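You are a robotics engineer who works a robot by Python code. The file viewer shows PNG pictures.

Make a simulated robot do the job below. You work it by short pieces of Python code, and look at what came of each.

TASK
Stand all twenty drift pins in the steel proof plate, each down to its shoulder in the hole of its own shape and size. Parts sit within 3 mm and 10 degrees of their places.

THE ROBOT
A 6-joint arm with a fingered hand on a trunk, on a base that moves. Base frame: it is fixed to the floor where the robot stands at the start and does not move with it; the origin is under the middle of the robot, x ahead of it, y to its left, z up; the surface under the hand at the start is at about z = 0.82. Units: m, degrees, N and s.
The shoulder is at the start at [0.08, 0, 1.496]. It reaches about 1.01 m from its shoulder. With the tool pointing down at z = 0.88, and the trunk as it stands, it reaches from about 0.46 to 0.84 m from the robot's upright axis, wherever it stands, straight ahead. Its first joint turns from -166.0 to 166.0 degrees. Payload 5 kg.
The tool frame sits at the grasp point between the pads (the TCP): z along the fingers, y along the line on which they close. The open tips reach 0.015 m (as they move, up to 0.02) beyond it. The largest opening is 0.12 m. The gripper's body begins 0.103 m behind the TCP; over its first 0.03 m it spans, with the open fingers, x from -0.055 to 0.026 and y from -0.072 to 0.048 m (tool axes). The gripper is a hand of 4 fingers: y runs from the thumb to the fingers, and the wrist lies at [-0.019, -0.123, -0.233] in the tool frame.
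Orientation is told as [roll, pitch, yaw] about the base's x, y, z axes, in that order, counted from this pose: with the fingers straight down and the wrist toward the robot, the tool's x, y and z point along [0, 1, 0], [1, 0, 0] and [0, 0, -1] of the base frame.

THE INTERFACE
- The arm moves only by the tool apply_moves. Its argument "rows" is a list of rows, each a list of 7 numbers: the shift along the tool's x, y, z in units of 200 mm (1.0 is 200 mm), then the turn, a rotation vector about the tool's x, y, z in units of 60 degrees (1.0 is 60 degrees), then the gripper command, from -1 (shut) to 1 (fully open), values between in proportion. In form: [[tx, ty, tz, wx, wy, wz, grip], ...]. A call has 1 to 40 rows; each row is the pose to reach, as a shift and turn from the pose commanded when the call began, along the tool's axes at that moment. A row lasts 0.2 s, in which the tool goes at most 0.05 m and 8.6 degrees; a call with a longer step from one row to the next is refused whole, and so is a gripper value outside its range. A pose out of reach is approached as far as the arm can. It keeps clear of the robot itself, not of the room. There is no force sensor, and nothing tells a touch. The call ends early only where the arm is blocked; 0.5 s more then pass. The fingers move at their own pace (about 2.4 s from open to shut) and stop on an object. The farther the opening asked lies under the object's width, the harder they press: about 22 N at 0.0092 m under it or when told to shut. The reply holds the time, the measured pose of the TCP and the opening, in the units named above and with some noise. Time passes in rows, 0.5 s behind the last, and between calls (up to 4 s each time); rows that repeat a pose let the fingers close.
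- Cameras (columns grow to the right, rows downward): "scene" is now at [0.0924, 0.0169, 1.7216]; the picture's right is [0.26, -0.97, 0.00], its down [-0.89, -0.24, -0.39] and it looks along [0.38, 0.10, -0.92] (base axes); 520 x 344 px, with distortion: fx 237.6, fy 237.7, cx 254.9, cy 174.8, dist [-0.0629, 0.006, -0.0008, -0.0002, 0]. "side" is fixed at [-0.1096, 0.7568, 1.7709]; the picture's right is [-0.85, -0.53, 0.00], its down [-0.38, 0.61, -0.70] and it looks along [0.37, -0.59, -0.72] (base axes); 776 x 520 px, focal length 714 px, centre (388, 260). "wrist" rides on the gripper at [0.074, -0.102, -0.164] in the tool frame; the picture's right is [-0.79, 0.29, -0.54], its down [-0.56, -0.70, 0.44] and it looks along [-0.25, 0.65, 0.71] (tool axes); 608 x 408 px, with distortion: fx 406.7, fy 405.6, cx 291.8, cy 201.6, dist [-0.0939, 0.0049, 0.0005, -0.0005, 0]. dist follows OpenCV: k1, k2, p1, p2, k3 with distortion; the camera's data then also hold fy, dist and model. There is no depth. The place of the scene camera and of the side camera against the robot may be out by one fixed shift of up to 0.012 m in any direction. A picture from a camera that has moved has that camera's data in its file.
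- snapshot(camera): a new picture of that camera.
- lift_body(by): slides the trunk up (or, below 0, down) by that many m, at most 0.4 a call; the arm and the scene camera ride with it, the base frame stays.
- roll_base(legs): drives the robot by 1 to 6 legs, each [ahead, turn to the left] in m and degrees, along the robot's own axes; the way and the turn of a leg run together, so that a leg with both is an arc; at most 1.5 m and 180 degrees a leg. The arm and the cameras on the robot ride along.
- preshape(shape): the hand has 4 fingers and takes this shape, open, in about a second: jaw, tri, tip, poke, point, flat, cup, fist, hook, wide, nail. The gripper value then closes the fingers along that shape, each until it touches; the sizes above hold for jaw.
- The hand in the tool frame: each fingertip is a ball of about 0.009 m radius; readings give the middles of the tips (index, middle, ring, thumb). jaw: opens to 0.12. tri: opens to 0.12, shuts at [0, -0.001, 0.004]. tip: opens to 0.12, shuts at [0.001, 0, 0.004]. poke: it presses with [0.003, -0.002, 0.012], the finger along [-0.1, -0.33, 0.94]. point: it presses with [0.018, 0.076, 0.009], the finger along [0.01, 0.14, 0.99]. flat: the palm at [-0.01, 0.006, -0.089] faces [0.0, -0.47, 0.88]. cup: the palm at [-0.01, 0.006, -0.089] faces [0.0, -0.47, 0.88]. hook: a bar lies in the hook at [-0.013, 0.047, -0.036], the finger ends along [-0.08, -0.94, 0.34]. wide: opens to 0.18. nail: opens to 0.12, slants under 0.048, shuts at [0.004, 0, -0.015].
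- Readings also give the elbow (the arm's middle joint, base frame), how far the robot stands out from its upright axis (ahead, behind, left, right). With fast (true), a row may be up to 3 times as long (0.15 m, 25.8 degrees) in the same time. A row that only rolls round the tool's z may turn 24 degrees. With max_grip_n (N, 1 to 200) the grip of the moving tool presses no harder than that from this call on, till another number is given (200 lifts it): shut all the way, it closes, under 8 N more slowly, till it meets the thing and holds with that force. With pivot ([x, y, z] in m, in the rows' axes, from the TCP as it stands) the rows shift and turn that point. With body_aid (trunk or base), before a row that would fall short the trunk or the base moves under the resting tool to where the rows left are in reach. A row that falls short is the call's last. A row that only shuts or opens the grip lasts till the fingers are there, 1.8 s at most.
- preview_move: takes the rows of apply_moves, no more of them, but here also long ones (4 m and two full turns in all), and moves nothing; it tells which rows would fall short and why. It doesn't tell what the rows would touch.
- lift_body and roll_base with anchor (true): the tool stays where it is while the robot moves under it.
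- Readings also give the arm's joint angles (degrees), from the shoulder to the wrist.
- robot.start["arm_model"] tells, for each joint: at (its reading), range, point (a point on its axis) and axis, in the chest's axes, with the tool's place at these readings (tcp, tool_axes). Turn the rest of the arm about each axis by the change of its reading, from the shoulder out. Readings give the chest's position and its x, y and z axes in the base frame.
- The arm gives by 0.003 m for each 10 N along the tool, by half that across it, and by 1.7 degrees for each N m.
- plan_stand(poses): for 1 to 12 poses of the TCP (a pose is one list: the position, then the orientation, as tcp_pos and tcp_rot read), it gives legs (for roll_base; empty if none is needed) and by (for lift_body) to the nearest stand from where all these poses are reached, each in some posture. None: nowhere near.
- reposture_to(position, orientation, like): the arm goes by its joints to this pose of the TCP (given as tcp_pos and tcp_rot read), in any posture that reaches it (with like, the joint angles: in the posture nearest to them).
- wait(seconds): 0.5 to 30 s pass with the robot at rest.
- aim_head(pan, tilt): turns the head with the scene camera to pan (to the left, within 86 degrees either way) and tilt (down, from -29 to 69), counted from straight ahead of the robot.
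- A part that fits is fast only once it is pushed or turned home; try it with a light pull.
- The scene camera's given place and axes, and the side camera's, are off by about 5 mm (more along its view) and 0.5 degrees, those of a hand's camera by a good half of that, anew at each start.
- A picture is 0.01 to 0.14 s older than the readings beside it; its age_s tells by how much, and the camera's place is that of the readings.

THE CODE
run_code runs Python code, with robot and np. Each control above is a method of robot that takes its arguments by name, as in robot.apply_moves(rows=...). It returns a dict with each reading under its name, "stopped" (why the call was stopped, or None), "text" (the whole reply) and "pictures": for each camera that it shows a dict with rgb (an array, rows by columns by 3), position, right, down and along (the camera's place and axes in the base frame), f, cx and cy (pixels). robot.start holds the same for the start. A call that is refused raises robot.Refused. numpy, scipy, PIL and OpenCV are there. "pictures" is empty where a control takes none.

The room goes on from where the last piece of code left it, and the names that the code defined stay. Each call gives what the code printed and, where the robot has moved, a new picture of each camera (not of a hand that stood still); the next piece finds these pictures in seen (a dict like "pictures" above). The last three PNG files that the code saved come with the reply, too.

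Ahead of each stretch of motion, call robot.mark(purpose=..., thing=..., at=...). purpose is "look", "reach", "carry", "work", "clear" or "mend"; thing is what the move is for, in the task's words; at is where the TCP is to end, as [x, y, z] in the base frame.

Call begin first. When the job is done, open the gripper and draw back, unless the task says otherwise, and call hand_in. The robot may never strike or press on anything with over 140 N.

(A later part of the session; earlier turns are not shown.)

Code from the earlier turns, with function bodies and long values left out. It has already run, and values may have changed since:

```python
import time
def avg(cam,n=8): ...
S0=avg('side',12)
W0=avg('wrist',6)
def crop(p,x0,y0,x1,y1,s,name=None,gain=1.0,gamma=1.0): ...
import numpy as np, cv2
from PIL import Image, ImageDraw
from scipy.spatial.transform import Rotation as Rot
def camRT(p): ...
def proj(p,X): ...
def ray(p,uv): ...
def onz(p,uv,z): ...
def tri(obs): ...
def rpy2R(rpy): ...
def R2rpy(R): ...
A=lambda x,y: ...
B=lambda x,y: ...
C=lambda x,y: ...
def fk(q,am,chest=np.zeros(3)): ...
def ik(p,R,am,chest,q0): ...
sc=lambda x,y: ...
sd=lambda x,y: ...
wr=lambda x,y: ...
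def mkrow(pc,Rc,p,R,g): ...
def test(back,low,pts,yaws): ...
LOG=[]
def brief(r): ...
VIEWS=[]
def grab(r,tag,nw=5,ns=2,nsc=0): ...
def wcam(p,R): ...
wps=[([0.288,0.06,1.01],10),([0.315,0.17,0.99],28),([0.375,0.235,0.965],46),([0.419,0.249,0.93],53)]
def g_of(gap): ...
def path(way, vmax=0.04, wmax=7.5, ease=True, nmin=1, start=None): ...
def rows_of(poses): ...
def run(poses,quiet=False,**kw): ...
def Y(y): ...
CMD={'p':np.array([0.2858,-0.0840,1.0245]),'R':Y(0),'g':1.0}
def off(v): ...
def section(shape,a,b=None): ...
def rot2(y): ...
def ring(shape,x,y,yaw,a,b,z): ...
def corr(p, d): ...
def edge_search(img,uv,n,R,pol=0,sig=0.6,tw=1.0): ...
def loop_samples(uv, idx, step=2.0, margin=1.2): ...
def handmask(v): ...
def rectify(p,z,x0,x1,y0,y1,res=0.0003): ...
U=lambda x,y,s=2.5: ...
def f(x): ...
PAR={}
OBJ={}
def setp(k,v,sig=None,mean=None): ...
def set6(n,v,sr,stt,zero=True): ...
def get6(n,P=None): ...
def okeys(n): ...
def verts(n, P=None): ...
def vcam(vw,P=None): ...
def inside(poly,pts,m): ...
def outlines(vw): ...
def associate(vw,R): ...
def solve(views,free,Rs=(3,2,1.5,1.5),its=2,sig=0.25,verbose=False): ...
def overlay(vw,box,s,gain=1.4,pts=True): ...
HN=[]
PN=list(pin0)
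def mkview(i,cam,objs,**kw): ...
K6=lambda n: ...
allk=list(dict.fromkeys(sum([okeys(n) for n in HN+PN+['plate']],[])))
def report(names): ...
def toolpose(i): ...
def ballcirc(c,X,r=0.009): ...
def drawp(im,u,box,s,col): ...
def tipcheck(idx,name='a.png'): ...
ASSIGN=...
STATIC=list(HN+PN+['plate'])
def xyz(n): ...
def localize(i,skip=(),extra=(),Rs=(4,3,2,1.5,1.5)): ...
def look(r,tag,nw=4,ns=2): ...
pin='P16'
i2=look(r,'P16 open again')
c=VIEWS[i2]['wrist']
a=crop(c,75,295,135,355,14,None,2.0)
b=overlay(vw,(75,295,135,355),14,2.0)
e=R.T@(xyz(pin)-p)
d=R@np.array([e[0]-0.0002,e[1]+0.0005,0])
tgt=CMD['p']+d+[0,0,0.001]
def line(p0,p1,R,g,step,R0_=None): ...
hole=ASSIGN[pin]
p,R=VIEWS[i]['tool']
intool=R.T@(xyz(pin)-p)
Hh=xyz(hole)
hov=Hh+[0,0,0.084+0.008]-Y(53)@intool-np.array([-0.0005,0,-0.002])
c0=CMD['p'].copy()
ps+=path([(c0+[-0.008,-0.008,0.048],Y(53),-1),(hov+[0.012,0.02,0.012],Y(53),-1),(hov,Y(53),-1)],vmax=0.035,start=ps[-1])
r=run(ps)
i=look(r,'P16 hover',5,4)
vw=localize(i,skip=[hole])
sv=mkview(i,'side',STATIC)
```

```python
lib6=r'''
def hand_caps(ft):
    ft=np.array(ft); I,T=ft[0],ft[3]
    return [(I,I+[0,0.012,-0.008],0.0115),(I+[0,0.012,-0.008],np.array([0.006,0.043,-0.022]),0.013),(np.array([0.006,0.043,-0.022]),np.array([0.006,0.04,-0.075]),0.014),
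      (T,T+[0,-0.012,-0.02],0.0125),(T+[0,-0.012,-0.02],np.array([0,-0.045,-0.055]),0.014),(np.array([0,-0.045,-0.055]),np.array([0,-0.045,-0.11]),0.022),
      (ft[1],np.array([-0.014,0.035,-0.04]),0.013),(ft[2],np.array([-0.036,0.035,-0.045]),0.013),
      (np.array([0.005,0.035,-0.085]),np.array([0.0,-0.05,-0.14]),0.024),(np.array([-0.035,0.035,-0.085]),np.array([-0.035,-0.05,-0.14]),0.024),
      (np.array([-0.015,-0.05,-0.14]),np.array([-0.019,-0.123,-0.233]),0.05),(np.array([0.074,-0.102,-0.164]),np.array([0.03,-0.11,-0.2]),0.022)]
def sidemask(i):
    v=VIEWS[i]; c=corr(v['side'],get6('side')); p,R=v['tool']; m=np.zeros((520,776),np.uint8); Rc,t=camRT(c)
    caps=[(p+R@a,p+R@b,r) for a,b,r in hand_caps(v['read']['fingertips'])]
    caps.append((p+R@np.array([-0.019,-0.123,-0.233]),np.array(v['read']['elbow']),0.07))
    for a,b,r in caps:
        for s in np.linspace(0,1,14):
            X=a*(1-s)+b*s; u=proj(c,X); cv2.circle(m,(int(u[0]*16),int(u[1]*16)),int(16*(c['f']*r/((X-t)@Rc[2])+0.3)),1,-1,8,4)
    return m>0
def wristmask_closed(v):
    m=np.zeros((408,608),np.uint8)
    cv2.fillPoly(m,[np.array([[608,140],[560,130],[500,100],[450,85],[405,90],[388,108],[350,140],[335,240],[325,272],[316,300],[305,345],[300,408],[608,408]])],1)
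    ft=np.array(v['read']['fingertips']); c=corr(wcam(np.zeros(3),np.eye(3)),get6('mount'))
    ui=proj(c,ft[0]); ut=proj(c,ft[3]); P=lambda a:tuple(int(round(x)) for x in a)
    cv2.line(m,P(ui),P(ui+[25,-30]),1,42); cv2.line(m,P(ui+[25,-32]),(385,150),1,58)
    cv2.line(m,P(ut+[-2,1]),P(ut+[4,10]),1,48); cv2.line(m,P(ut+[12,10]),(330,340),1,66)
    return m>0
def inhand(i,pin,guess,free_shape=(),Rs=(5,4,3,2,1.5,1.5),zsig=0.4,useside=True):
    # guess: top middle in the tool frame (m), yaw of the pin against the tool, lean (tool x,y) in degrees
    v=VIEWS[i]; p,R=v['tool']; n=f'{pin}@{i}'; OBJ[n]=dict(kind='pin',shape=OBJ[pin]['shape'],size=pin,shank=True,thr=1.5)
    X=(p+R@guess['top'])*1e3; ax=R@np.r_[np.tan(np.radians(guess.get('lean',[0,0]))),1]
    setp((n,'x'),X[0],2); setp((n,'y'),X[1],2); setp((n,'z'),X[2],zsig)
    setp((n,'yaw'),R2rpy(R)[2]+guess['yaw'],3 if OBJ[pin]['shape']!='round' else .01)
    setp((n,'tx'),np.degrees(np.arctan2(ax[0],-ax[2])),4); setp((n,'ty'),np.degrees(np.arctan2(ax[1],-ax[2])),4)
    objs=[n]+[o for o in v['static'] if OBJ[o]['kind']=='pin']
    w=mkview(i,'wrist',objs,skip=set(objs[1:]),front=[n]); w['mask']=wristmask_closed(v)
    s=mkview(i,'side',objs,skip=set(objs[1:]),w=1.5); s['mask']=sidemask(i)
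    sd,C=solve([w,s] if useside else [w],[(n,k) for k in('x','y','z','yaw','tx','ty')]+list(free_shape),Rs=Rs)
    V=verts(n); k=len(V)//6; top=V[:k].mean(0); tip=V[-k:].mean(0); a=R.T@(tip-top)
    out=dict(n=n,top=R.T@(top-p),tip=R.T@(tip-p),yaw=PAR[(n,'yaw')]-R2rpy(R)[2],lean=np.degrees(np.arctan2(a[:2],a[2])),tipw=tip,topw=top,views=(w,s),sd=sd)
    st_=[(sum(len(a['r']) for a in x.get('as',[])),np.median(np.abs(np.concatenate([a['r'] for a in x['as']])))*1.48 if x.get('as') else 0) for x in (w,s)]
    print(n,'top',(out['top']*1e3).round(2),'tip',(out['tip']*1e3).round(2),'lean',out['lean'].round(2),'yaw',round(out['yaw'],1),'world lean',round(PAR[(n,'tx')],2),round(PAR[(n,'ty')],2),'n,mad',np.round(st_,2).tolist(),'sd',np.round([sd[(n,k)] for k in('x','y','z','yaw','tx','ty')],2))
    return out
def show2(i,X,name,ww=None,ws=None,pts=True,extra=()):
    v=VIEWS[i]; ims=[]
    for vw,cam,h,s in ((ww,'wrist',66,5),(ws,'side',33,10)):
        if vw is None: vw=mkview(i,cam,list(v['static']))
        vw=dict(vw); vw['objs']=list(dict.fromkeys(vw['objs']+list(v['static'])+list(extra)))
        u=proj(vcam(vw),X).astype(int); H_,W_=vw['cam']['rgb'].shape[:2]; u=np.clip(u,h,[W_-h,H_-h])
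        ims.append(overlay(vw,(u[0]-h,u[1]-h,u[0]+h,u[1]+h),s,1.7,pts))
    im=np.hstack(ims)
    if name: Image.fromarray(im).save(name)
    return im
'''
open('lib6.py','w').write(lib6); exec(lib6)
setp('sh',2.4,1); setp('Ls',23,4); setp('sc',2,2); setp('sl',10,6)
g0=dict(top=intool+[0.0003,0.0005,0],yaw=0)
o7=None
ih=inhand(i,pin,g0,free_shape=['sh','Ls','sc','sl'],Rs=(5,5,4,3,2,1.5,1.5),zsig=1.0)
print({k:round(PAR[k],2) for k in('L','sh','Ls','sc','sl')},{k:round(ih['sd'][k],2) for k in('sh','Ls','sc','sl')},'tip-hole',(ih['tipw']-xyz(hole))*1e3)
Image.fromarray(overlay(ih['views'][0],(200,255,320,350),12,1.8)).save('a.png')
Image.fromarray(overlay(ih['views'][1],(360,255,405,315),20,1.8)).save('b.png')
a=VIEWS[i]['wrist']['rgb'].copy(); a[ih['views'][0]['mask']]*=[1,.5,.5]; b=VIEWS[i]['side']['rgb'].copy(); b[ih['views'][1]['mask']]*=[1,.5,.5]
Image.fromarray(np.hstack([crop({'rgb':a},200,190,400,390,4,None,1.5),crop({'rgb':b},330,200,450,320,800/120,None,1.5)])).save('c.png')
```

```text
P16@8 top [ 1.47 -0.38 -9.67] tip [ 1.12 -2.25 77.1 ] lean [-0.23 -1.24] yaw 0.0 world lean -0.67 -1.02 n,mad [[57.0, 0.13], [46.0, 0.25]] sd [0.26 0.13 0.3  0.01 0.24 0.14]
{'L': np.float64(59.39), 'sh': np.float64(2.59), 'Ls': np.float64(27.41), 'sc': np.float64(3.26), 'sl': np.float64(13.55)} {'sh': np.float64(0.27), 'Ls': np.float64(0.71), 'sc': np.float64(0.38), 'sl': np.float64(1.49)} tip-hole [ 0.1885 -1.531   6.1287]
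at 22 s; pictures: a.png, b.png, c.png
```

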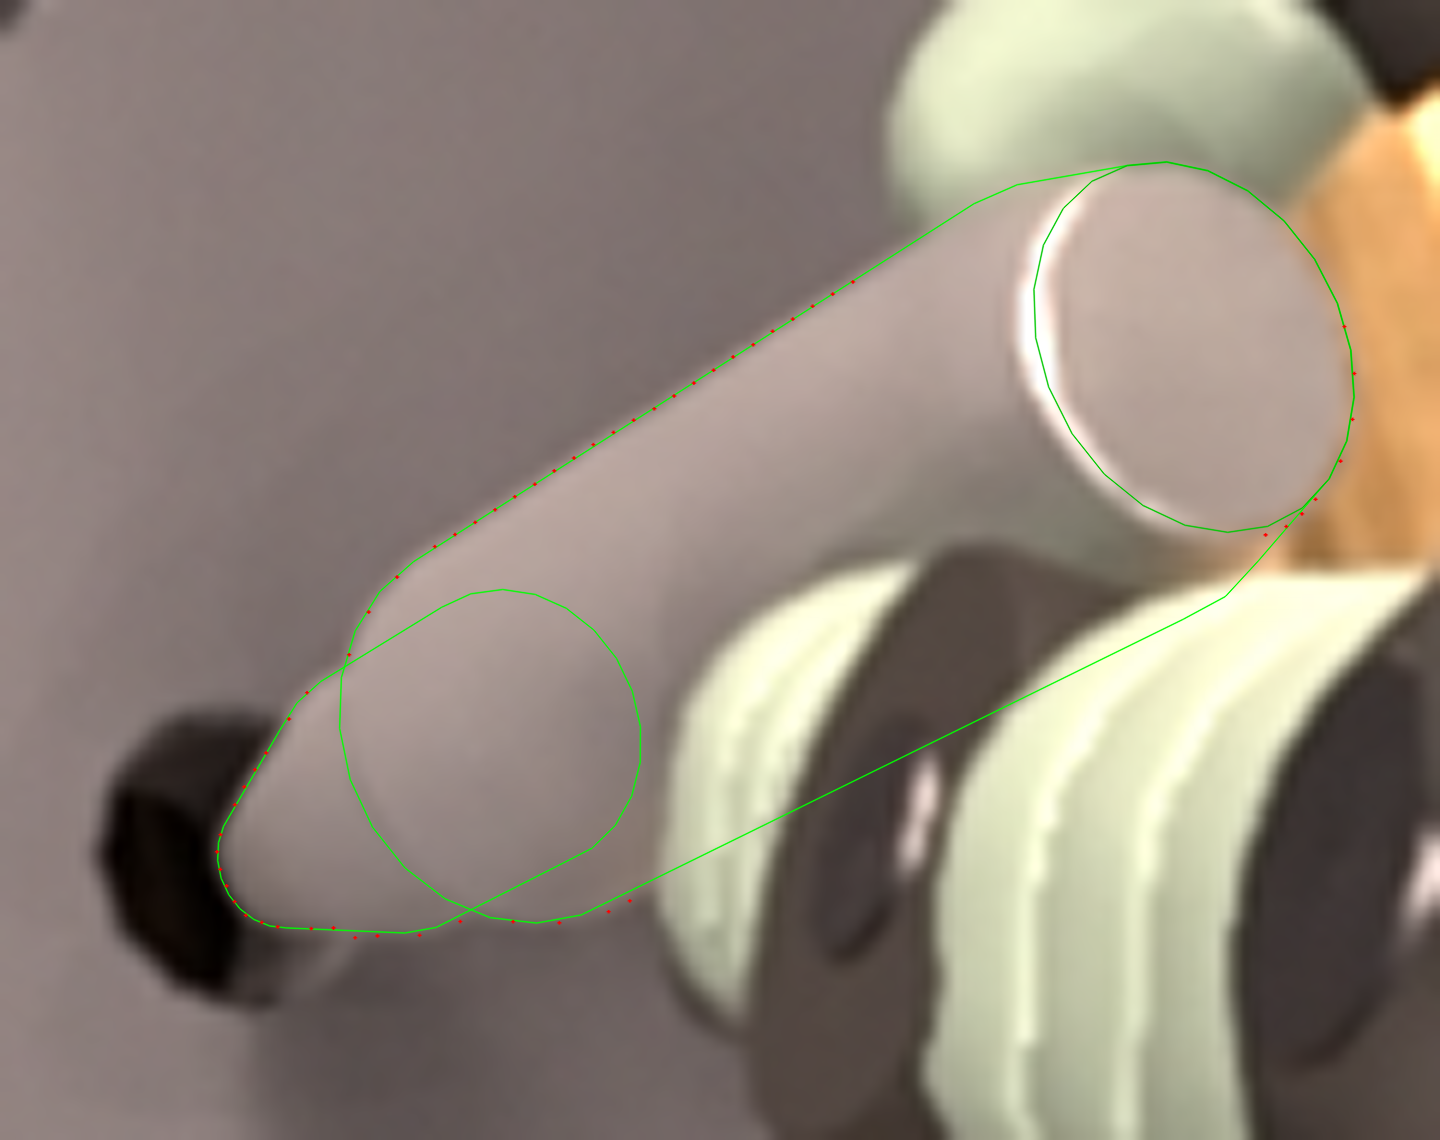

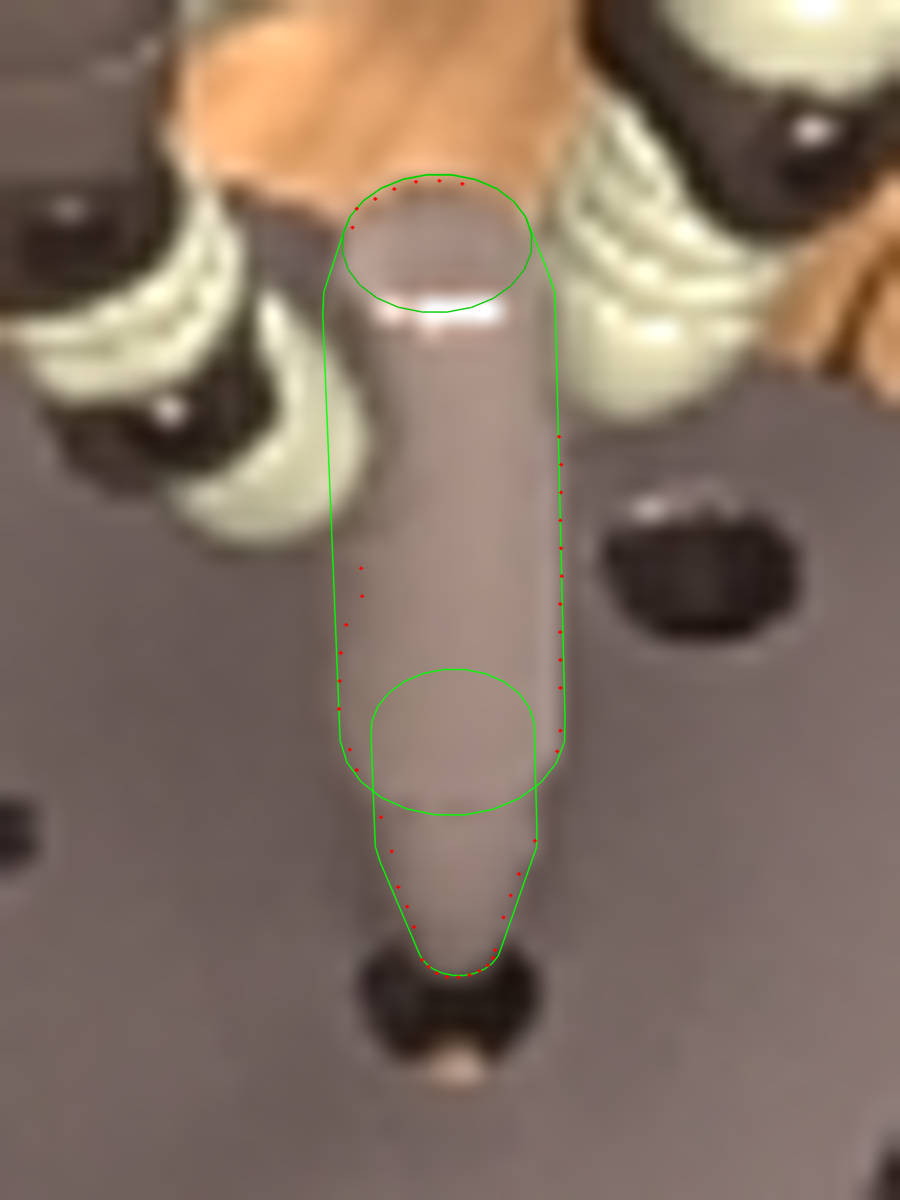

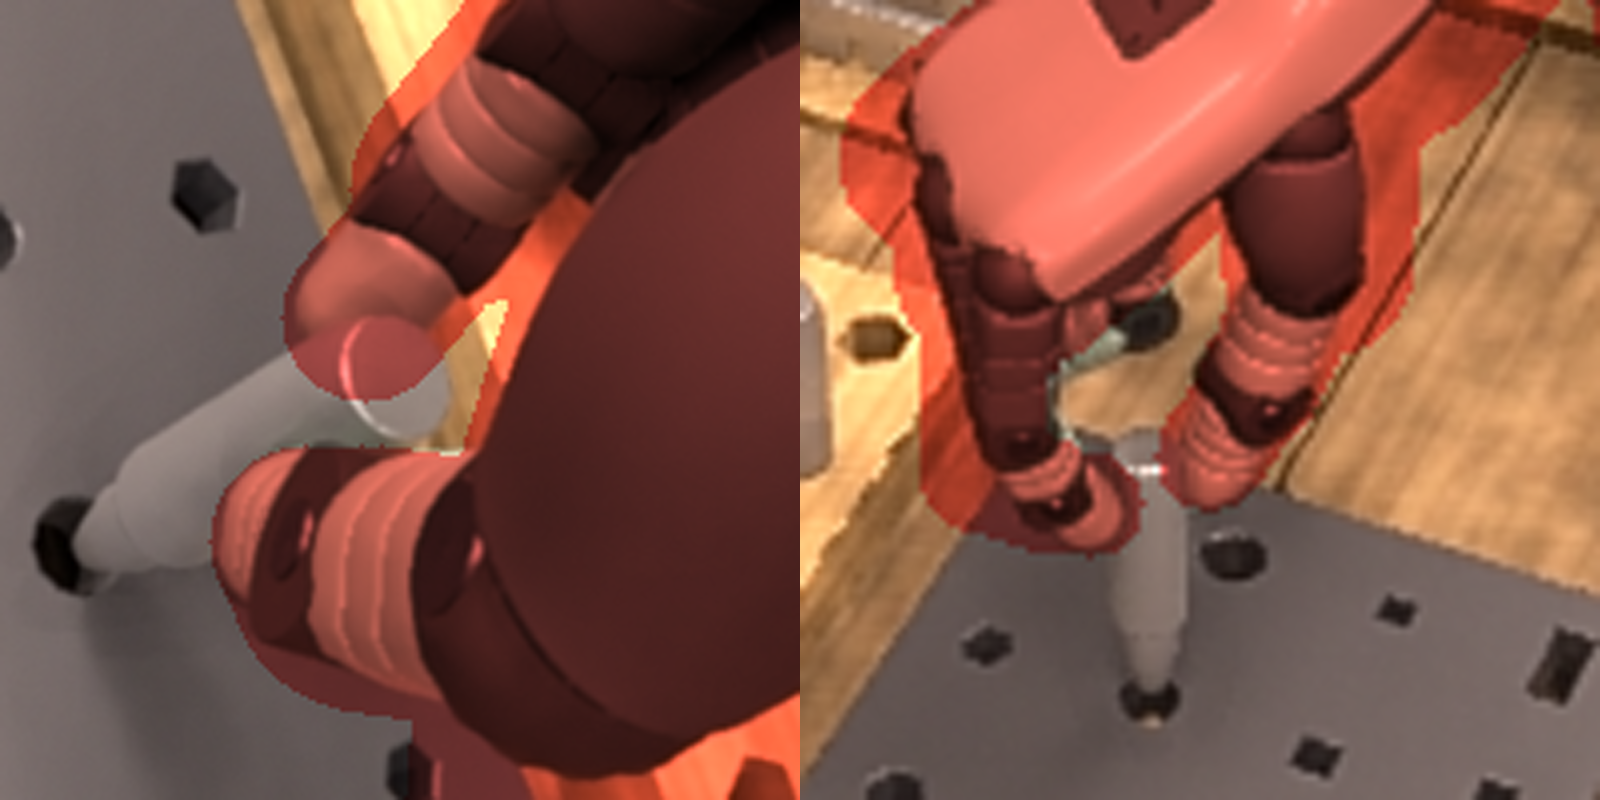

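```python
def align_cmd(i,ih,hole,yaw_goal=None):
    # command (p,R) that stands the pin upright with its shoulder on the plate over the hole
    p,R=VIEWS[i]['tool']; cm=VIEWS[i]['cmd']
    ax=ih['tipw']-ih['topw']; ax/=np.linalg.norm(ax); w=np.cross(ax,[0,0,-1.]); D=Rot.from_rotvec(w).as_matrix()
    n=ih['n']; sh=OBJ[n]['shape']; dy=0
    if sh!='round':
        per={'hex':60,'sq':90,'rect':180}[sh]; dy=(PAR[(hole,'yaw')]-PAR[(n,'yaw')]+per/2)%per-per/2
    D=Rot.from_euler('z',dy,degrees=True).as_matrix()@D
    top_goal=xyz(hole)+[0,0,PAR['L']*1e-3]
    p_goal=top_goal-D@(ih['topw']-p)
    return cm['p']+(p_goal-p), D@cm['R'], dy
pg,Rg,dy=align_cmd(i,ih,hole); print(pg-CMD['p'],R2rpy(Rg))
pg=pg+[0,0,0.0008]
ps=[(pg+[0,0,z],Rg,-1) for z in (0.031,0.028,0.023,0.017,0.011,0.005,0.0015,0)]
r=run(ps)
i=look(r,'P16 in',4,3); vw=localize(i,skip=[hole])
def seated(i,pin,hole,prev=None):
    # fit the head alone, standing in its hole
    v=VIEWS[i]; p,R=v['tool']; n=f'{pin}#{i}'; OBJ[n]=dict(kind='pin',shape=OBJ[pin]['shape'],size=pin,thr=1.5)
    X=xyz(hole)*1e3+[0,0,PAR['L']] if prev is None else (p+R@prev['top'])*1e3
    setp((n,'x'),X[0],2); setp((n,'y'),X[1],2); setp((n,'z'),X[2],2); setp((n,'yaw'),PAR[(hole,'yaw')],3 if OBJ[pin]['shape']!='round' else .01); setp((n,'tx'),0,2); setp((n,'ty'),0,2)
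    objs=[n]+[o for o in v['static'] if OBJ[o]['kind']=='pin' and o!=pin]
    w=mkview(i,'wrist',objs,skip=set(objs[1:]),front=[n]); w['mask']=wristmask_closed(v)
    s=mkview(i,'side',objs,skip=set(objs[1:]),w=1.5); s['mask']=sidemask(i)
    sd,C=solve([w,s],[(n,k) for k in('x','y','z','yaw','tx','ty')],Rs=(4,3,2,1.5,1.5))
    V=verts(n); k=len(V)//3; top=V[:k].mean(0); sho=V[-k:].mean(0)
    print(n,'shoulder-hole',((sho-xyz(hole))*1e3).round(2),'lean',round(PAR[(n,'tx')],2),round(PAR[(n,'ty')],2),'dyaw',round(PAR[(n,'yaw')]-PAR[(hole,'yaw')],1),'top in tool',(R.T@(top-p)*1e3).round(2),'sd z',round(sd[(n,'z')],2))
    return dict(n=n,views=(w,s),d=(sho-xyz(hole)),top=R.T@(top-p),topw=top)
se=seated(i,pin,hole,ih)
_=show2(i,xyz(hole)+[0,0,0.03],'a.png',*se['views'])
```

```text
[-0.0011  0.0002 -0.0335] [ 0.0792 -1.217  52.9992]
t 23.8 cmd [0.3107 0.0832 0.9015] [ 0.1 -1.2 53. ] meas [0.3108, 0.0824, 0.9014] [0.2, -1.2, 53.2] gap 0.0143 [0.0015, 0.0139, 0.005] [-0.0003, -0.0184, 0.0018] chest z 1.4168
view 9: n=907 mad=0.35 corr [ 0.04  0.07 -0.    1.34  0.4  -0.29] sd [0.1  0.12 0.07] tool [311.4  82.1 900.3] [ 0.35 -1.19 53.08] err [ 0.7 -1.1 -1.3]
P16#9 shoulder-hole [0.22 0.18 1.41] lean 0.65 0.19 dyaw 0.0 top in tool [  1.94  -0.78 -10.15] sd z 0.28
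at 24 s; pictures: scene, wrist, side, a.png
```

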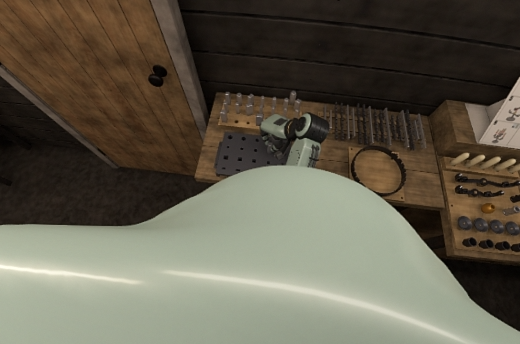

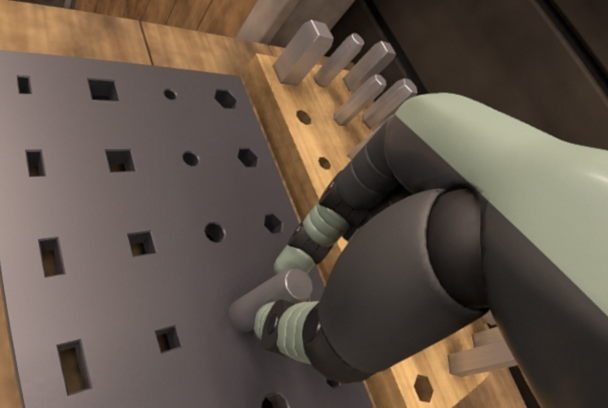

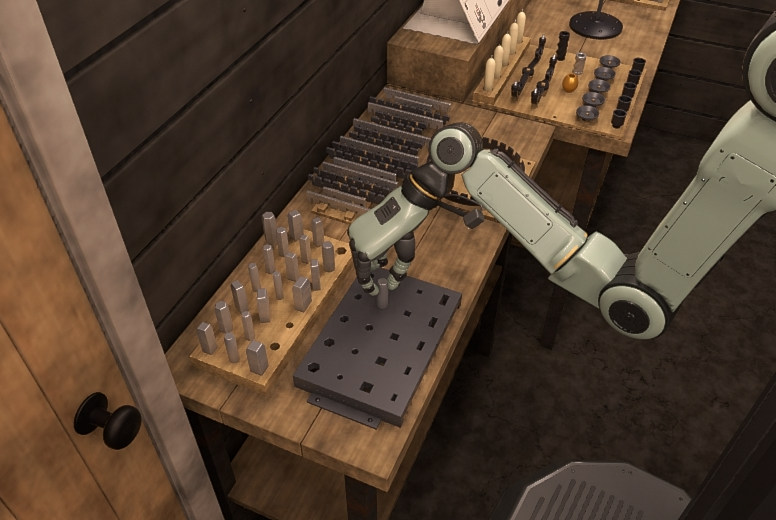

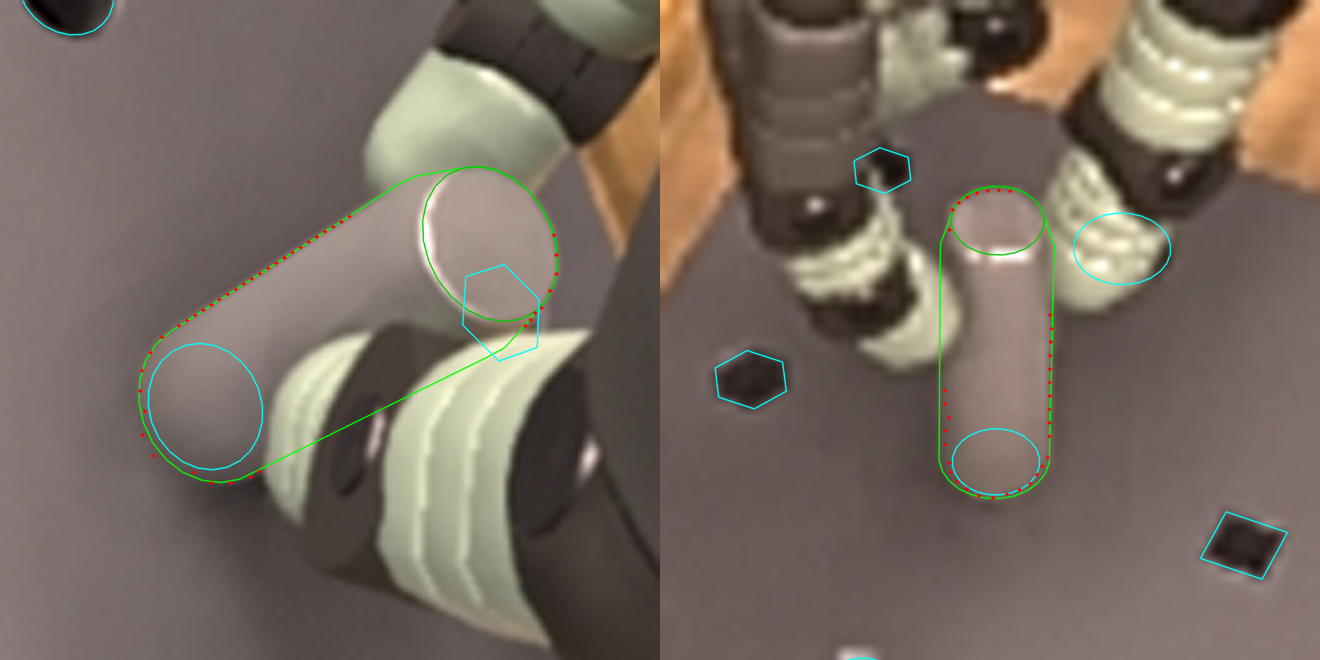

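```python
def cams(i):
    v=VIEWS[i]; return corr(corr(v['wrist'],get6(f'v{i}')),get6('mount')),corr(v['side'],get6('side'))
def grid_over(i,cam,box,s):
    p,R=VIEWS[i]['tool']; c=cams(i)[cam]; im=np.ascontiguousarray(crop(c,*box,s,None,1.6)); box=np.array(box)
    for y in np.arange(-60,61,10): drawp(im,proj(c,p+np.array([[0,y,-50],[0,y,10]])*1e-3@R.T),box,s,(255,0,0) if y==0 else (0,160,255))
    for z in np.arange(-50,11,10): drawp(im,proj(c,p+np.array([[0,-60,z],[0,60,z]])*1e-3@R.T),box,s,(255,0,0) if z==0 else (0,160,255))
    return im
for i_,nm in ((8,'a.png'),(5,'b.png')):
    p,R=VIEWS[i_]['tool']; cw,cs_=cams(i_); u=proj(cs_,p).astype(int)
    print(i_,'side dir in tool',R.T@(cs_['position']-p)/np.linalg.norm(cs_['position']-p), u)
    Image.fromarray(np.hstack([grid_over(i_,1,(u[0]-42,u[1]-45,u[0]+42,u[1]+25),12),crop(cw,230,170,370,380,4,None,1.6)])).save(nm)
p,R=VIEWS[8]['tool']; cw,cs_=cams(8)
for n,a,b in [('DIP',(299.2,228.3),(369,276)),('PIP',(332,185),(363.5,266)),('thIP',(275,322),(400,261.5))]:
    X,e=tri([(cw,np.array(a)),(cs_,np.array(b))]); print(n,R.T@(X-p)*1e3,e)
```

```text
8 side dir in tool [ 0.6467  0.2446 -0.7224] [380 270]
5 side dir in tool [ 0.6367  0.0815 -0.7668] [272 326]
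DIP [ 13.1733  25.8867 -10.7113] [array([-2.3,  0.1]), array([-0.4, -0.6])]
PIP [ 16.6788  35.4168 -39.8616] [array([-1.2,  0. ]), array([-0.2, -0.3])]
thIP [ 10.6396 -29.0548 -19.5991] [array([ 0.3, -0. ]), array([0. , 0.1])]
at 24 s; pictures: a.png, b.png
```

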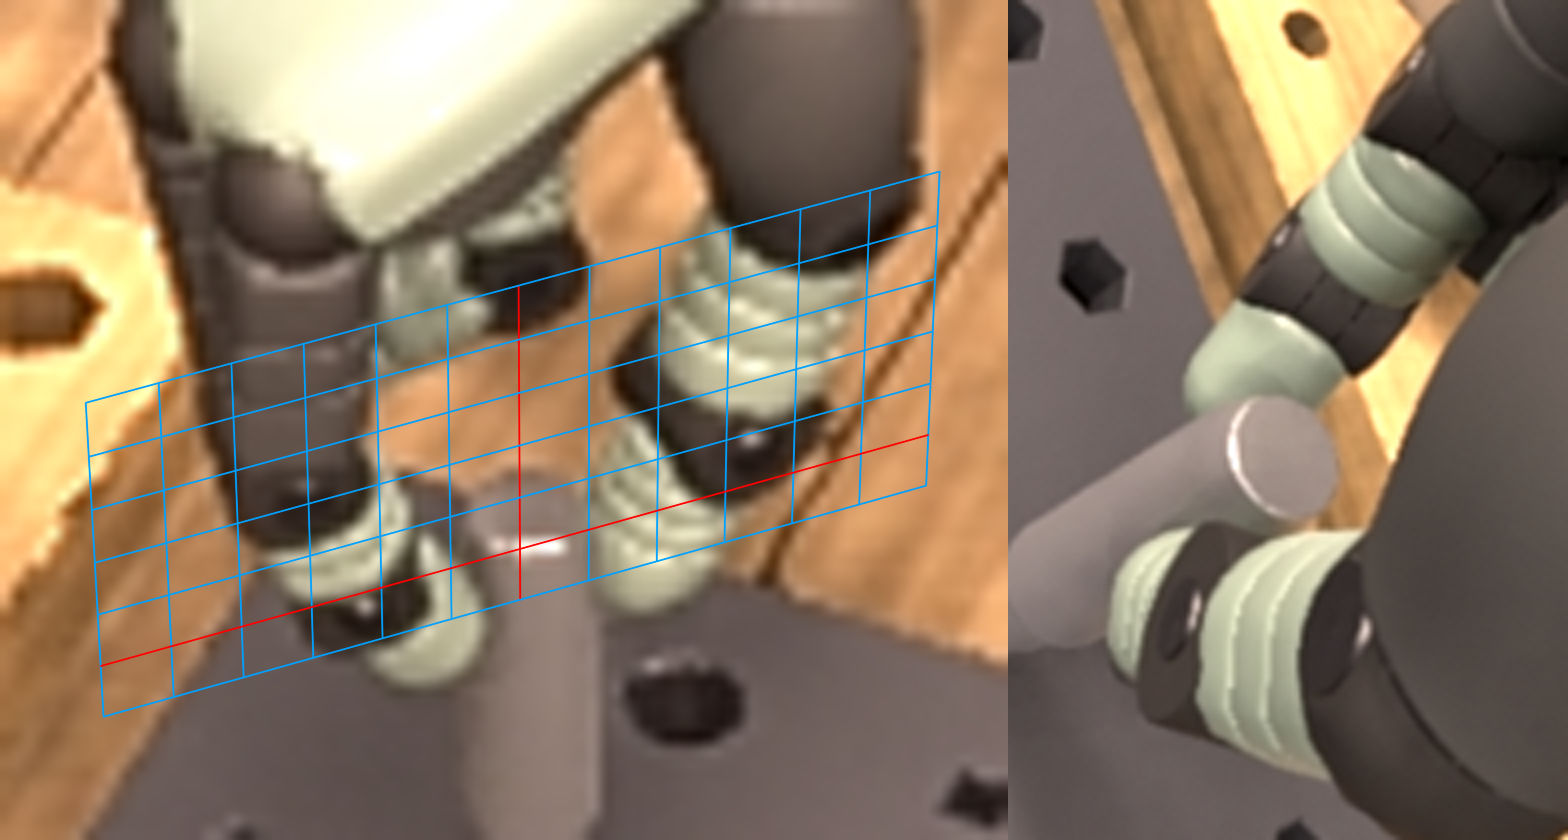

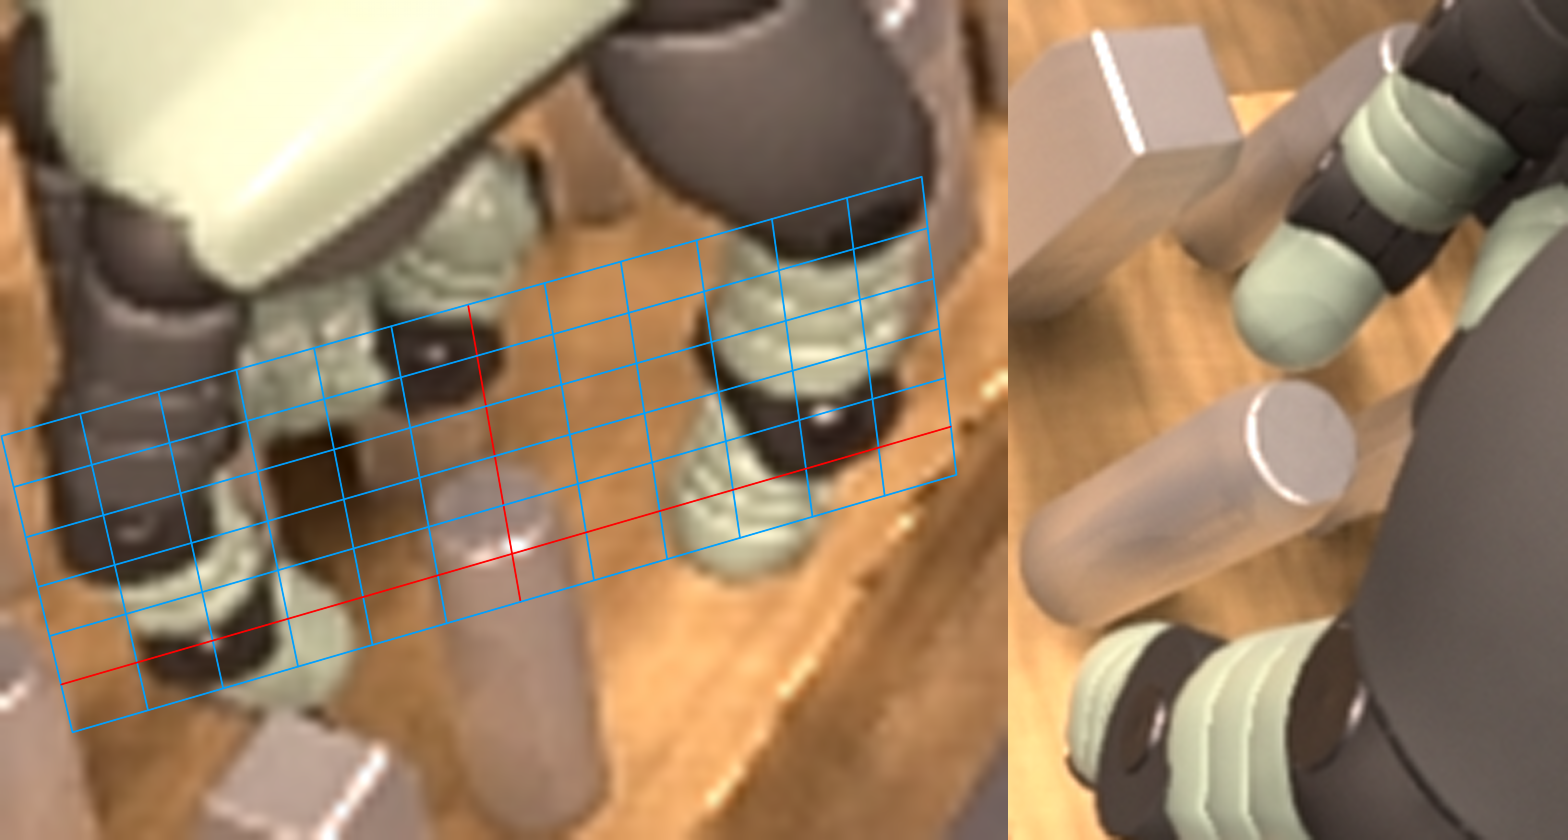

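```python
def refit(idx,extra_free=()):
    vws=[]
    for i_ in idx:
        v=VIEWS[i_]; objs=v.get('static',HN+PN+['plate']); sk=set(v.get('skip',()))
        w=mkview(i_,'wrist',objs,skip=sk)
        if v.get('held'): w['objs']=objs+[v['held']]; w['skip']=sk|{v['held']}
        vws.append(w)
    vws.append(mkview(0,'side',HN+PN+['plate']))
    fr=K6('mount')+K6('side')+sum([K6(f'v{i_}') for i_ in idx],[])+allk
    sd,_=solve(vws,fr,Rs=(1.5,1.5),verbose=True)
    for i_ in idx: VIEWS[i_]['tool']=toolpose(i_)
    return sd
VIEWS[8]['held']='P16@8'; VIEWS[9]['held']='P16#9'; VIEWS[8]['skip']=['H11']; VIEWS[9]['skip']=['H11']; VIEWS[7]['skip']=['P16']
sd_=refit([0,1,2,3,4,5,7,8,9])
report(HN+PN+['plate']); print({k:round(PAR[k],2) for k in('zh','zp','L','tc','th')},get6('mount'),get6('side'))
for i_ in (2,3,4,5,7,8,9):
    cm=VIEWS[i_].get('cmd',{'p':np.array(wps[min(i_-2,3)][0])}); print(i_,get6(f'v{i_}').round(2),((VIEWS[i_]['tool'][0]-cm['p'])*1e3).round(1))
c0=corr(corr(W0,get6('v0')),get6('mount')); cS=corr(S0,get6('side')); c1=cams(1)[0]; c2=cams(2)[0]
print(tri([(cS,sd(789,521) if callable(sd) else np.array([262.67,173.33])),(c0,wr(434,314)),(c1,np.array([284.5,28.]))]))
print(tri([(cS,np.array([250.67,100.33])),(c2,U(1340,112))]))
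```

```text
1.5 6669 mad 0.18169968809192827 0.44910936645967975
1.5 6690 mad 0.1785277164395394 0.07717793870899033
H00 hex x=363.16 y=35.70 yaw=37.07 a=9.67 sd yaw 5.6
H01 hex x=355.84 y=89.39 yaw=38.62 a=11.71 sd yaw 3.2
H02 hex x=348.51 y=143.00 yaw=38.74 a=13.59 sd yaw 1.6
H03 hex x=341.19 y=196.75 yaw=38.05 a=15.62 sd yaw 1.1
H04 hex x=333.81 y=250.35 yaw=37.88 a=18.19 sd yaw 0.4
H10 round x=317.23 y=29.31 yaw=8.00 a=16.98 sd yaw 0.0
H11 round x=309.94 y=82.95 yaw=8.00 a=14.90 sd yaw 0.0
H12 round x=302.66 y=136.70 yaw=8.00 a=12.87 sd yaw 0.0
H13 round x=295.37 y=190.42 yaw=8.00 a=10.81 sd yaw 0.0
H14 round x=288.01 y=244.14 yaw=8.00 a=9.00 sd yaw 0.0
H20 sq x=271.74 y=23.06 yaw=7.87 a=9.27 sd yaw 1.4
H21 sq x=264.34 y=76.74 yaw=7.74 a=11.26 sd yaw 0.6
H22 sq x=256.98 y=130.49 yaw=7.60 a=13.23 sd yaw 0.5
H23 sq x=249.68 y=184.21 yaw=7.66 a=15.27 sd yaw 0.4
H24 sq x=242.41 y=237.84 yaw=8.27 a=17.11 sd yaw 0.4
H30 rect x=226.05 y=16.55 yaw=8.09 a=11.77 b=25.78 sd yaw 0.5
H31 rect x=218.77 y=70.94 yaw=7.90 a=10.61 b=21.90 sd yaw 0.2
H32 rect x=211.46 y=124.26 yaw=7.79 a=9.24 b=19.91 sd yaw 0.3
H33 rect x=204.09 y=177.59 yaw=7.96 a=7.70 b=15.74 sd yaw 0.5
H34 rect x=196.65 y=231.61 yaw=8.22 a=6.25 b=12.76 sd yaw 0.9
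P1 sq x=497.01 y=308.96 yaw=7.13 a=17.43 z=907.65 tx=0.03 ty=-0.00 sd yaw 0.7
P2 hex x=503.54 y=261.35 yaw=37.67 a=20.25 z=907.43 tx=0.08 ty=-0.03 sd yaw 1.1
P3 rect x=509.91 y=213.57 yaw=66.71 a=15.56 b=22.38 z=907.65 tx=0.03 ty=0.07 sd yaw 0.7
P4 round x=516.59 y=165.97 yaw=-0.00 a=15.26 z=907.78 tx=-0.03 ty=0.04 sd yaw 0.0
P5 hex x=522.92 y=118.26 yaw=37.55 a=16.31 z=907.77 tx=0.02 ty=0.01 sd yaw 1.2
P6 hex x=529.41 y=70.57 yaw=37.91 a=18.23 z=907.53 tx=0.06 ty=0.07 sd yaw 0.8
P7 sq x=535.80 y=22.94 yaw=-22.48 a=19.28 z=907.66 tx=0.09 ty=-0.05 sd yaw 0.6
P20 hex x=575.00 y=50.12 yaw=-4.99 a=22.31 z=904.64 tx=0.07 ty=-0.05 sd yaw 1.0
P8 round x=451.34 y=302.71 yaw=0.00 a=17.12 z=907.61 tx=0.00 ty=-0.03 sd yaw 0.0
P9 hex x=457.86 y=255.00 yaw=38.22 a=14.22 z=907.75 tx=-0.07 ty=-0.03 sd yaw 1.1
P10 rect x=464.43 y=207.42 yaw=37.58 a=15.76 b=26.41 z=907.21 tx=-0.02 ty=0.01 sd yaw 0.7
P11 round x=470.76 y=159.62 yaw=-0.00 a=12.91 z=907.94 tx=-0.05 ty=-0.00 sd yaw 0.0
P12 rect x=477.26 y=111.96 yaw=97.72 a=12.39 b=17.04 z=907.72 tx=0.01 ty=-0.07 sd yaw 0.7
P13 sq x=483.58 y=64.38 yaw=9.10 a=13.05 z=907.54 tx=-0.00 ty=0.08 sd yaw 1.2
P14 sq x=490.47 y=16.56 yaw=-21.75 a=15.40 z=907.59 tx=-0.08 ty=0.05 sd yaw 0.6
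P15 sq x=405.49 y=296.40 yaw=8.03 a=21.20 z=907.36 tx=0.25 ty=0.13 sd yaw 0.3
P16 round x=412.07 y=248.71 yaw=0.00 a=19.00 z=907.58 tx=0.02 ty=0.12 sd yaw 0.0
P17 rect x=425.26 y=153.40 yaw=7.78 a=17.02 b=29.21 z=907.44 tx=-0.02 ty=0.01 sd yaw 0.4
P18 rect x=431.79 y=105.71 yaw=38.33 a=13.51 b=20.23 z=907.52 tx=-0.07 ty=0.02 sd yaw 0.7
P19 round x=438.10 y=57.97 yaw=-0.00 a=20.85 z=907.56 tx=0.02 ty=0.08 sd yaw 0.0
plate rect x=280.24 y=133.77 yaw=7.77 a=184.03 b=270.48 sd yaw 0.1
{'zh': np.float64(849.41), 'zp': np.float64(849.3), 'L': np.float64(59.53), 'tc': np.float64(1.95), 'th': np.float64(6.62)} [-0.1274  0.1864  0.0908 -0.2158 -0.9055  1.0657] [-0.1915 -0.1596  0.0389  3.3821  2.6276 -5.5527]
2 [-0.02 -0.03 -0.03  0.61 -1.09 -0.21] [-1.3 -0.6 -2.5]
3 [-0.    0.    0.02 -0.64 -0.4   0.72] [-0.9  1.9 -0.7]
4 [-0.    0.01  0.01 -0.51 -0.02  0.43] [-0.5  1.7 -0.5]
5 [-0.    0.01 -0.01 -0.11 -0.1   0.01] [-1.1  0.1 -3. ]
7 [ 0.01  0.02 -0.   -0.79  1.24  0.19] [-0.   0.3 -2.2]
8 [-0.01 -0.04 -0.    0.71  1.07 -0.73] [ 0.5 -0.6 -1.5]
9 [ 0.03  0.01  0.01  0.86  0.01 -0.01] [ 0.7 -0.5 -1.4]
(array([ 0.6246, -0.0046,  0.9426]), [array([-0.2, -0.1]), array([-0.3,  1.1]), array([ 0.2, -0.4])])
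(array([ 0.6248, -0.0036,  1.0993]), [array([-0.1,  0.3]), array([0.5, 0. ])])
at 24 s; pictures: none, as the robot has not moved
```

```python
# put the holes on their grid
Ag=np.array([[1,int(n[1]),int(n[2])] for n in HN]); Pg=np.array([[PAR[(n,'x')],PAR[(n,'y')]] for n in HN])
co=np.linalg.lstsq(Ag,Pg,rcond=None)[0]; print(co,np.abs(Ag@co-Pg).max(),np.degrees(np.arctan2(-co[2,0],co[2,1])))
for n,q in zip(HN,Ag@co):
    PAR[(n,'x')],PAR[(n,'y')]=q; PAR[(n,'yaw')]=37.8 if n[1]=='0' else 7.8
PAR[('H31','b')]=22.7
lib7=r'''
WN=np.array([np.cos(np.radians(7.8)),np.sin(np.radians(7.8)),0]); WD=WN@np.array([625.0,-4,0])
def hand_pts(gap):
    yi=gap/2+8.5; yt=gap/2+9.7
    ch=[[(1,yi,5,9),(3,yi+13,-9,9),(6,yi+22,-35,10),(8,38,-80,12)],[(0,-yt,2.5,10.5),(0,-yt-11,-18,11.5),(0,-yt-22,-48,14),(0,-45,-100,22)],
        [(-11.5,-4.5,-54,9),(-13,15,-38,10),(-14,38,-42,10),(-14,38,-80,12)],[(-33,-8.6,-60,9),(-35,12,-42,10),(-36,38,-46,10),(-36,38,-85,12),(-50,30,-95,12)],[(74,-102,-164,20),(30,-110,-200,20)]]
    out=[]
    for c in ch:
        c=np.array(c,float)
        for a,b in zip(c[:-1],c[1:]): out+= [a+(b-a)*s for s in np.linspace(0,1,5)]
    return np.array(out)
def poly_dist(P,poly):
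    a=poly; b=np.roll(poly,-1,0); e=b-a; t=np.clip(((P[:,None]-a)*e).sum(-1)/(e*e).sum(-1),0,1)
    d=np.linalg.norm(P[:,None]-a-t[...,None]*e,axis=-1).min(1); cr=e[:,0]*(P[:,None,1]-a[:,1])-e[:,1]*(P[:,None,0]-a[:,0])
    return np.where((cr>0).all(1),0,d)
def prism(pin,at=None):
    n=at or pin; a=PAR[(pin,'a')]; b=PAR.get((pin,'b'),a)
    return ring(OBJ[pin]['shape'],PAR[(n,'x')],PAR[(n,'y')],PAR[(n,'yaw')],a,b,0)[:,:2], (PAR['zp']+PAR['L'] if at else PAR[(pin,'z')])
def clear_to(p,R,gap,prs):
    h=hand_pts(gap); X=p*1e3+h[:,:3]@R.T; poly,zt=prs
    return (np.hypot(poly_dist(X[:,:2],poly),np.maximum(0,X[:,2]-zt))-h[:,3]).min()
def clear_wall(p,R,gap):
    h=hand_pts(gap); X=p*1e3+h[:,:3]@R.T; return (WD-X@WN-h[:,3]).min()
PINCH=np.array([0.0012,-0.0002,0.0035])
def tcp_for(top,R,depth=0.0125): return top-[0,0,depth]-R@PINCH
'''
open('lib7.py','w').write(lib7); exec(lib7)
def options(pin):
    sh=OBJ[pin]['shape']; py=PAR[(pin,'yaw')]; hy=PAR[(ASSIGN[pin],'yaw')]; a=PAR[(pin,'a')]; out=[]
    rng=lambda y0,per,lo,hi:[y0+per*k for k in range(-4,5) if lo<=y0+per*k<=hi]
    if sh=='round': out=[(y1,y2,a) for y1 in(8,23,38,53) for y2 in(8,23,38,53)]
    elif sh=='hex': out=[(y1,y2,a) for y1 in rng(py,60,-30,70) for y2 in rng(hy,60,-30,70)]
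    elif sh=='sq': out=[(y1,y2,a) for y1 in rng(py,90,-30,100) for y2 in rng(hy,90,-30,100)]
    else: out=[(y1,y2,a) for y1 in rng(py,180,-30,100) for y2 in rng(hy,180,-30,100)]+[(y1,y2,PAR[(pin,'b')]) for y1 in rng(py+90,180,-30,100) for y2 in rng(hy+90,180,-30,100)]
    return out
TODO=[n for n in PN if n!='P16']; OPT={}
for n in TODO:
    OPT[n]=[]
    for y1,y2,w in options(n):
        p1=tcp_for(xyz(n),Y(y1)); p2=tcp_for(xyz(ASSIGN[n])+[0,0,PAR['L']*1e-3],Y(y2))
        c1=np.array([clear_to(p1,Y(y1),w+9,prism(m))-(4 if m=='P20' else 0) if m!=n else 99 for m in PN]); c2=np.array([clear_to(p2,Y(y2),w+6,prism(m,ASSIGN[m])) if m!=n else 99 for m in PN])
        OPT[n].append((y1,y2,w,c1,c2,clear_wall(p1,Y(y1),w+9)))
def score(order,show=False):
    done=np.array([m=='P16' for m in PN]); tot=0; yprev=53; plan=[]
    for n in order:
        best=None
        for y1,y2,w,c1,c2,cw in OPT[n]:
            a=c1[~done].min(); b=c2[done].min()
            c=max(0,5-a)**2+max(0,4-b)**2+0.02*(abs(y1-yprev)+abs(y2-y1))+(6 if y1>90 else 0)+(8 if y2>90 else 0)+(2 if y2<0 else 0)+(0.02*(53-y2) if y2<54 else 0)+(100 if n=='P20' and y1>0 else 0)
            if best is None or c<best[0]: best=(c,y1,y2,w,a,b,cw)
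        tot+=best[0]; yprev=best[2]; done[PN.index(n)]=True; plan.append((n,)+best)
        if show: print(n,OBJ[n]['shape'],ASSIGN[n],np.round(best,1))
    return (tot,plan) if show else tot
rg=np.random.default_rng(0); bestall=None; t=time.time()
for rep in range(2):
    o=list(rg.permutation(TODO)); sc_=score(o)
    for it in range(9000):
        T=30*(0.003)**(it/9000); o2=list(o); a=rg.integers(19); x=o2.pop(a); o2.insert(rg.integers(19),x); s2=score(o2)
        if s2<sc_ or rg.random()<np.exp((sc_-s2)/T): o,sc_=o2,s2
    print(sc_,time.time()-t)
    if bestall is None or sc_<bestall[0]: bestall=(sc_,o)
_,PLAN=score([str(x) for x in bestall[1]],True)
```

```text
[[363.0872  35.6374]
 [-45.6903  -6.2778]
 [ -7.3286  53.6895]] 0.4500822559369482 7.772803793800252
70.79299802731599 16.61622977256775
62.10534597865599 35.37943625450134
P19 round H10 [  0.   53.   53.   20.8   9.3  17.6 107.1]
P4 round H13 [ 0.  53.  53.  15.3 11.  66.7 14.7]
P8 round H12 [ 0.  53.  53.  17.1  8.3 17.6 60.8]
P5 hex H01 [ 0.8 37.5 37.8 16.3  4.6  6.3 20.9]
P6 hex H02 [ 0.3 37.9 37.8 18.2  5.9  6.9 20.8]
P18 rect H33 [  1.5  38.3   7.8  13.5   6.6  40.7 112.5]
P20 hex H04 [  1.4  -5.   37.8  22.3   7.9  21.7 -14.1]
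P2 hex H03 [ 0.3 37.7 37.8 20.3  6.7  7.4 20.6]
P9 hex H00 [ 0.3 38.2 37.8 14.2 12.7  5.9 66.5]
P3 rect H32 [ 2.7 66.7  7.8 15.6 14.5 36.8 13.1]
P1 sq H22 [ 9.8  7.1 97.8 17.4 36.2 23.8 30.4]
P7 sq H23 [ 9.3 67.5 97.8 19.3 21.9  3.8 13.3]
P10 rect H31 [ 2.7 37.6  7.8 15.8  9.3 34.3 66.8]
P15 sq H24 [  0.9   8.    7.8  21.2  89.3  24.1 120.9]
P12 rect H34 [10.   7.7 97.8 17.  24.1  3.5 76.9]
P14 sq H21 [ 9.6 68.2 97.8 15.4  5.4  3.4 59.1]
P11 round H14 [ 0.9 53.  53.  12.9  8.5  8.8 61. ]
P17 rect H30 [  1.8   7.8   7.8  17.   54.2  33.7 122.8]
P13 sq H20 [ 9.8  9.1 97.8 13.  99.   5.3 79.2]
at 24 s; pictures: none, as the robot has not moved
```

```python
def YT(y,tx=0,ty=0): return Y(y)@Rot.from_rotvec([tx,ty,0],degrees=True).as_matrix()
print('z axis for tx=5 (tool y comp)',Y(0).T@YT(0,5)[:,2], 'for ty=10',Y(0).T@YT(0,0,10)[:,2])
INV={h:p_ for p_,h in ASSIGN.items()}
for j in range(5):
    n=INV[f'H2{j}']; w=PAR[(n,'a')]; row=[]
    for tx in (0,-5):
        R=YT(7.8,tx); p2=tcp_for(xyz(f'H2{j}')+[0,0,PAR['L']*1e-3],R)
        row+=[clear_to(p2,R,w+4,prism(INV[f'H{k}{j}'],f'H{k}{j}')) for k in (1,3)]
    print(n,np.round(row,1))
def reach(p,R):
    tx=robot.preview_move(rows=[mkrow(CMD['p'],CMD['R'],CMD['p']+[0,0,0.06],CMD['R'],0),mkrow(CMD['p'],CMD['R'],p+[0,0,0.05],R,0),mkrow(CMD['p'],CMD['R'],p,R,0)])['text'].split('\n')[0]
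    return 'ok' if tx.startswith('every') else tx[:150]
for h in ('H20','H21','H22','H23','H24','H34','H30'):
    for y in (97.8,-82.2,7.8): print(h,y,reach(xyz(h)+[0,0,0.05],Y(y)))
for n,y in (('P12',98),('P7',67.5),('P7',-22.5),('P14',68),('P14',-22),('P3',66.7),('P1',7),('P8',53),('P2',38)): print(n,y,reach(xyz(n)-[0,0,0.009],Y(y)))
for ty in (-15,-10,0,10,15):
    R=YT(-65,0,ty); p=tcp_for(xyz('P20'),R); print(ty,round(clear_wall(p,R,31),1),reach(p,R))
```

```text
z axis for tx=5 (tool y comp) [ 0.     -0.0872  0.9962] for ty=10 [0.1736 0.     0.9848]
P13 [-3.4  0.7 -1.7 -2.2]
P14 [-3.6  0.2 -1.9 -2.6]
P1 [-3.7 -0.6 -1.9 -3.3]
P7 [-3.7 -0.6 -1.9 -3.3]
P15 [-3.5 -0.9 -1.7 -3.6]
H20 97.8 would fall short: row 2, 3 (row 2: joint 5 at its end (1 is at the shoulder); short by 0.032 m and 20.0 degrees; the last pose is in reach with the tr
H20 -82.2 would fall short: row 2, 3 (row 2: joint 5 at its end (1 is at the shoulder); short by 0.009 m and 17.0 degrees; the last pose is in reach with the tr
H20 7.8 ok
H21 97.8 would fall short: row 2, 3 (row 2: joint 5 at its end (1 is at the shoulder); short by 0.017 m and 15.0 degrees; the last pose is in reach with the tr
H21 -82.2 would fall short: row 2, 3 (row 2: joint 5 at its end (1 is at the shoulder); short by 0.009 m and 24.0 degrees; the last pose is in reach with the tr
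H21 7.8 ok
H22 97.8 would fall short: row 2 (row 2: joint 5 at its end (1 is at the shoulder); short by 0.016 m and 10.0 degrees; another posture of the arm reaches the l
H22 -82.2 would fall short: row 2, 3 (row 2: joint 5 at its end (1 is at the shoulder); short by 0.016 m and 28.0 degrees; the last pose is in reach with the tr
H22 7.8 ok
H23 97.8 ok
H23 -82.2 would fall short: row 2, 3 (row 2: joint 5 at its end (1 is at the shoulder); short by 0.03 m and 33.0 degrees; the last pose is in reach with the tru
H23 7.8 ok
H24 97.8 ok
H24 -82.2 would fall short: row 2, 3 (row 2: joint 5 at its end (1 is at the shoulder); short by 0.046 m and 37.0 degrees; no clear posture reaches the last pos
H24 7.8 ok
H34 97.8 ok
H34 -82.2 would fall short: row 2, 3 (row 2: joint 5 at its end (1 is at the shoulder); short by 0.056 m and 40.0 degrees; no clear posture reaches the last pos
H34 7.8 ok
H30 97.8 would fall short: row 2, 3 (row 2: joint 5 at its end (1 is at the shoulder); short by 0.053 m and 22.0 degrees; the last pose is in reach with the tr
H30 -82.2 would fall short: row 2, 3 (row 2: joint 5 at its end (1 is at the shoulder); short by 0.016 m and 20.0 degrees; the last pose is in reach with the tr
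H30 7.8 ok
P12 98 ok
P7 67.5 ok
P7 -22.5 ok
P14 68 ok
P14 -22 ok
P3 66.7 ok
P1 7 ok
P8 53 ok
P2 38 ok
-15 -56.3 would fall short: row 2, 3 (row 2: the arm is stretched; short by 0.006 m and 3.0 degrees; the last pose is in reach with the trunk moved by -0.1 m; w
-10 -44.0 would fall short: row 3 (row 3: the arm is stretched; short by 0.024 m and 0.0 degrees; the last pose is in reach with the trunk moved by -0.05 m; wit
0 -17.2 ok
10 11.6 ok
15 23.6 ok
at 24 s; pictures: scene, wrist, side
```

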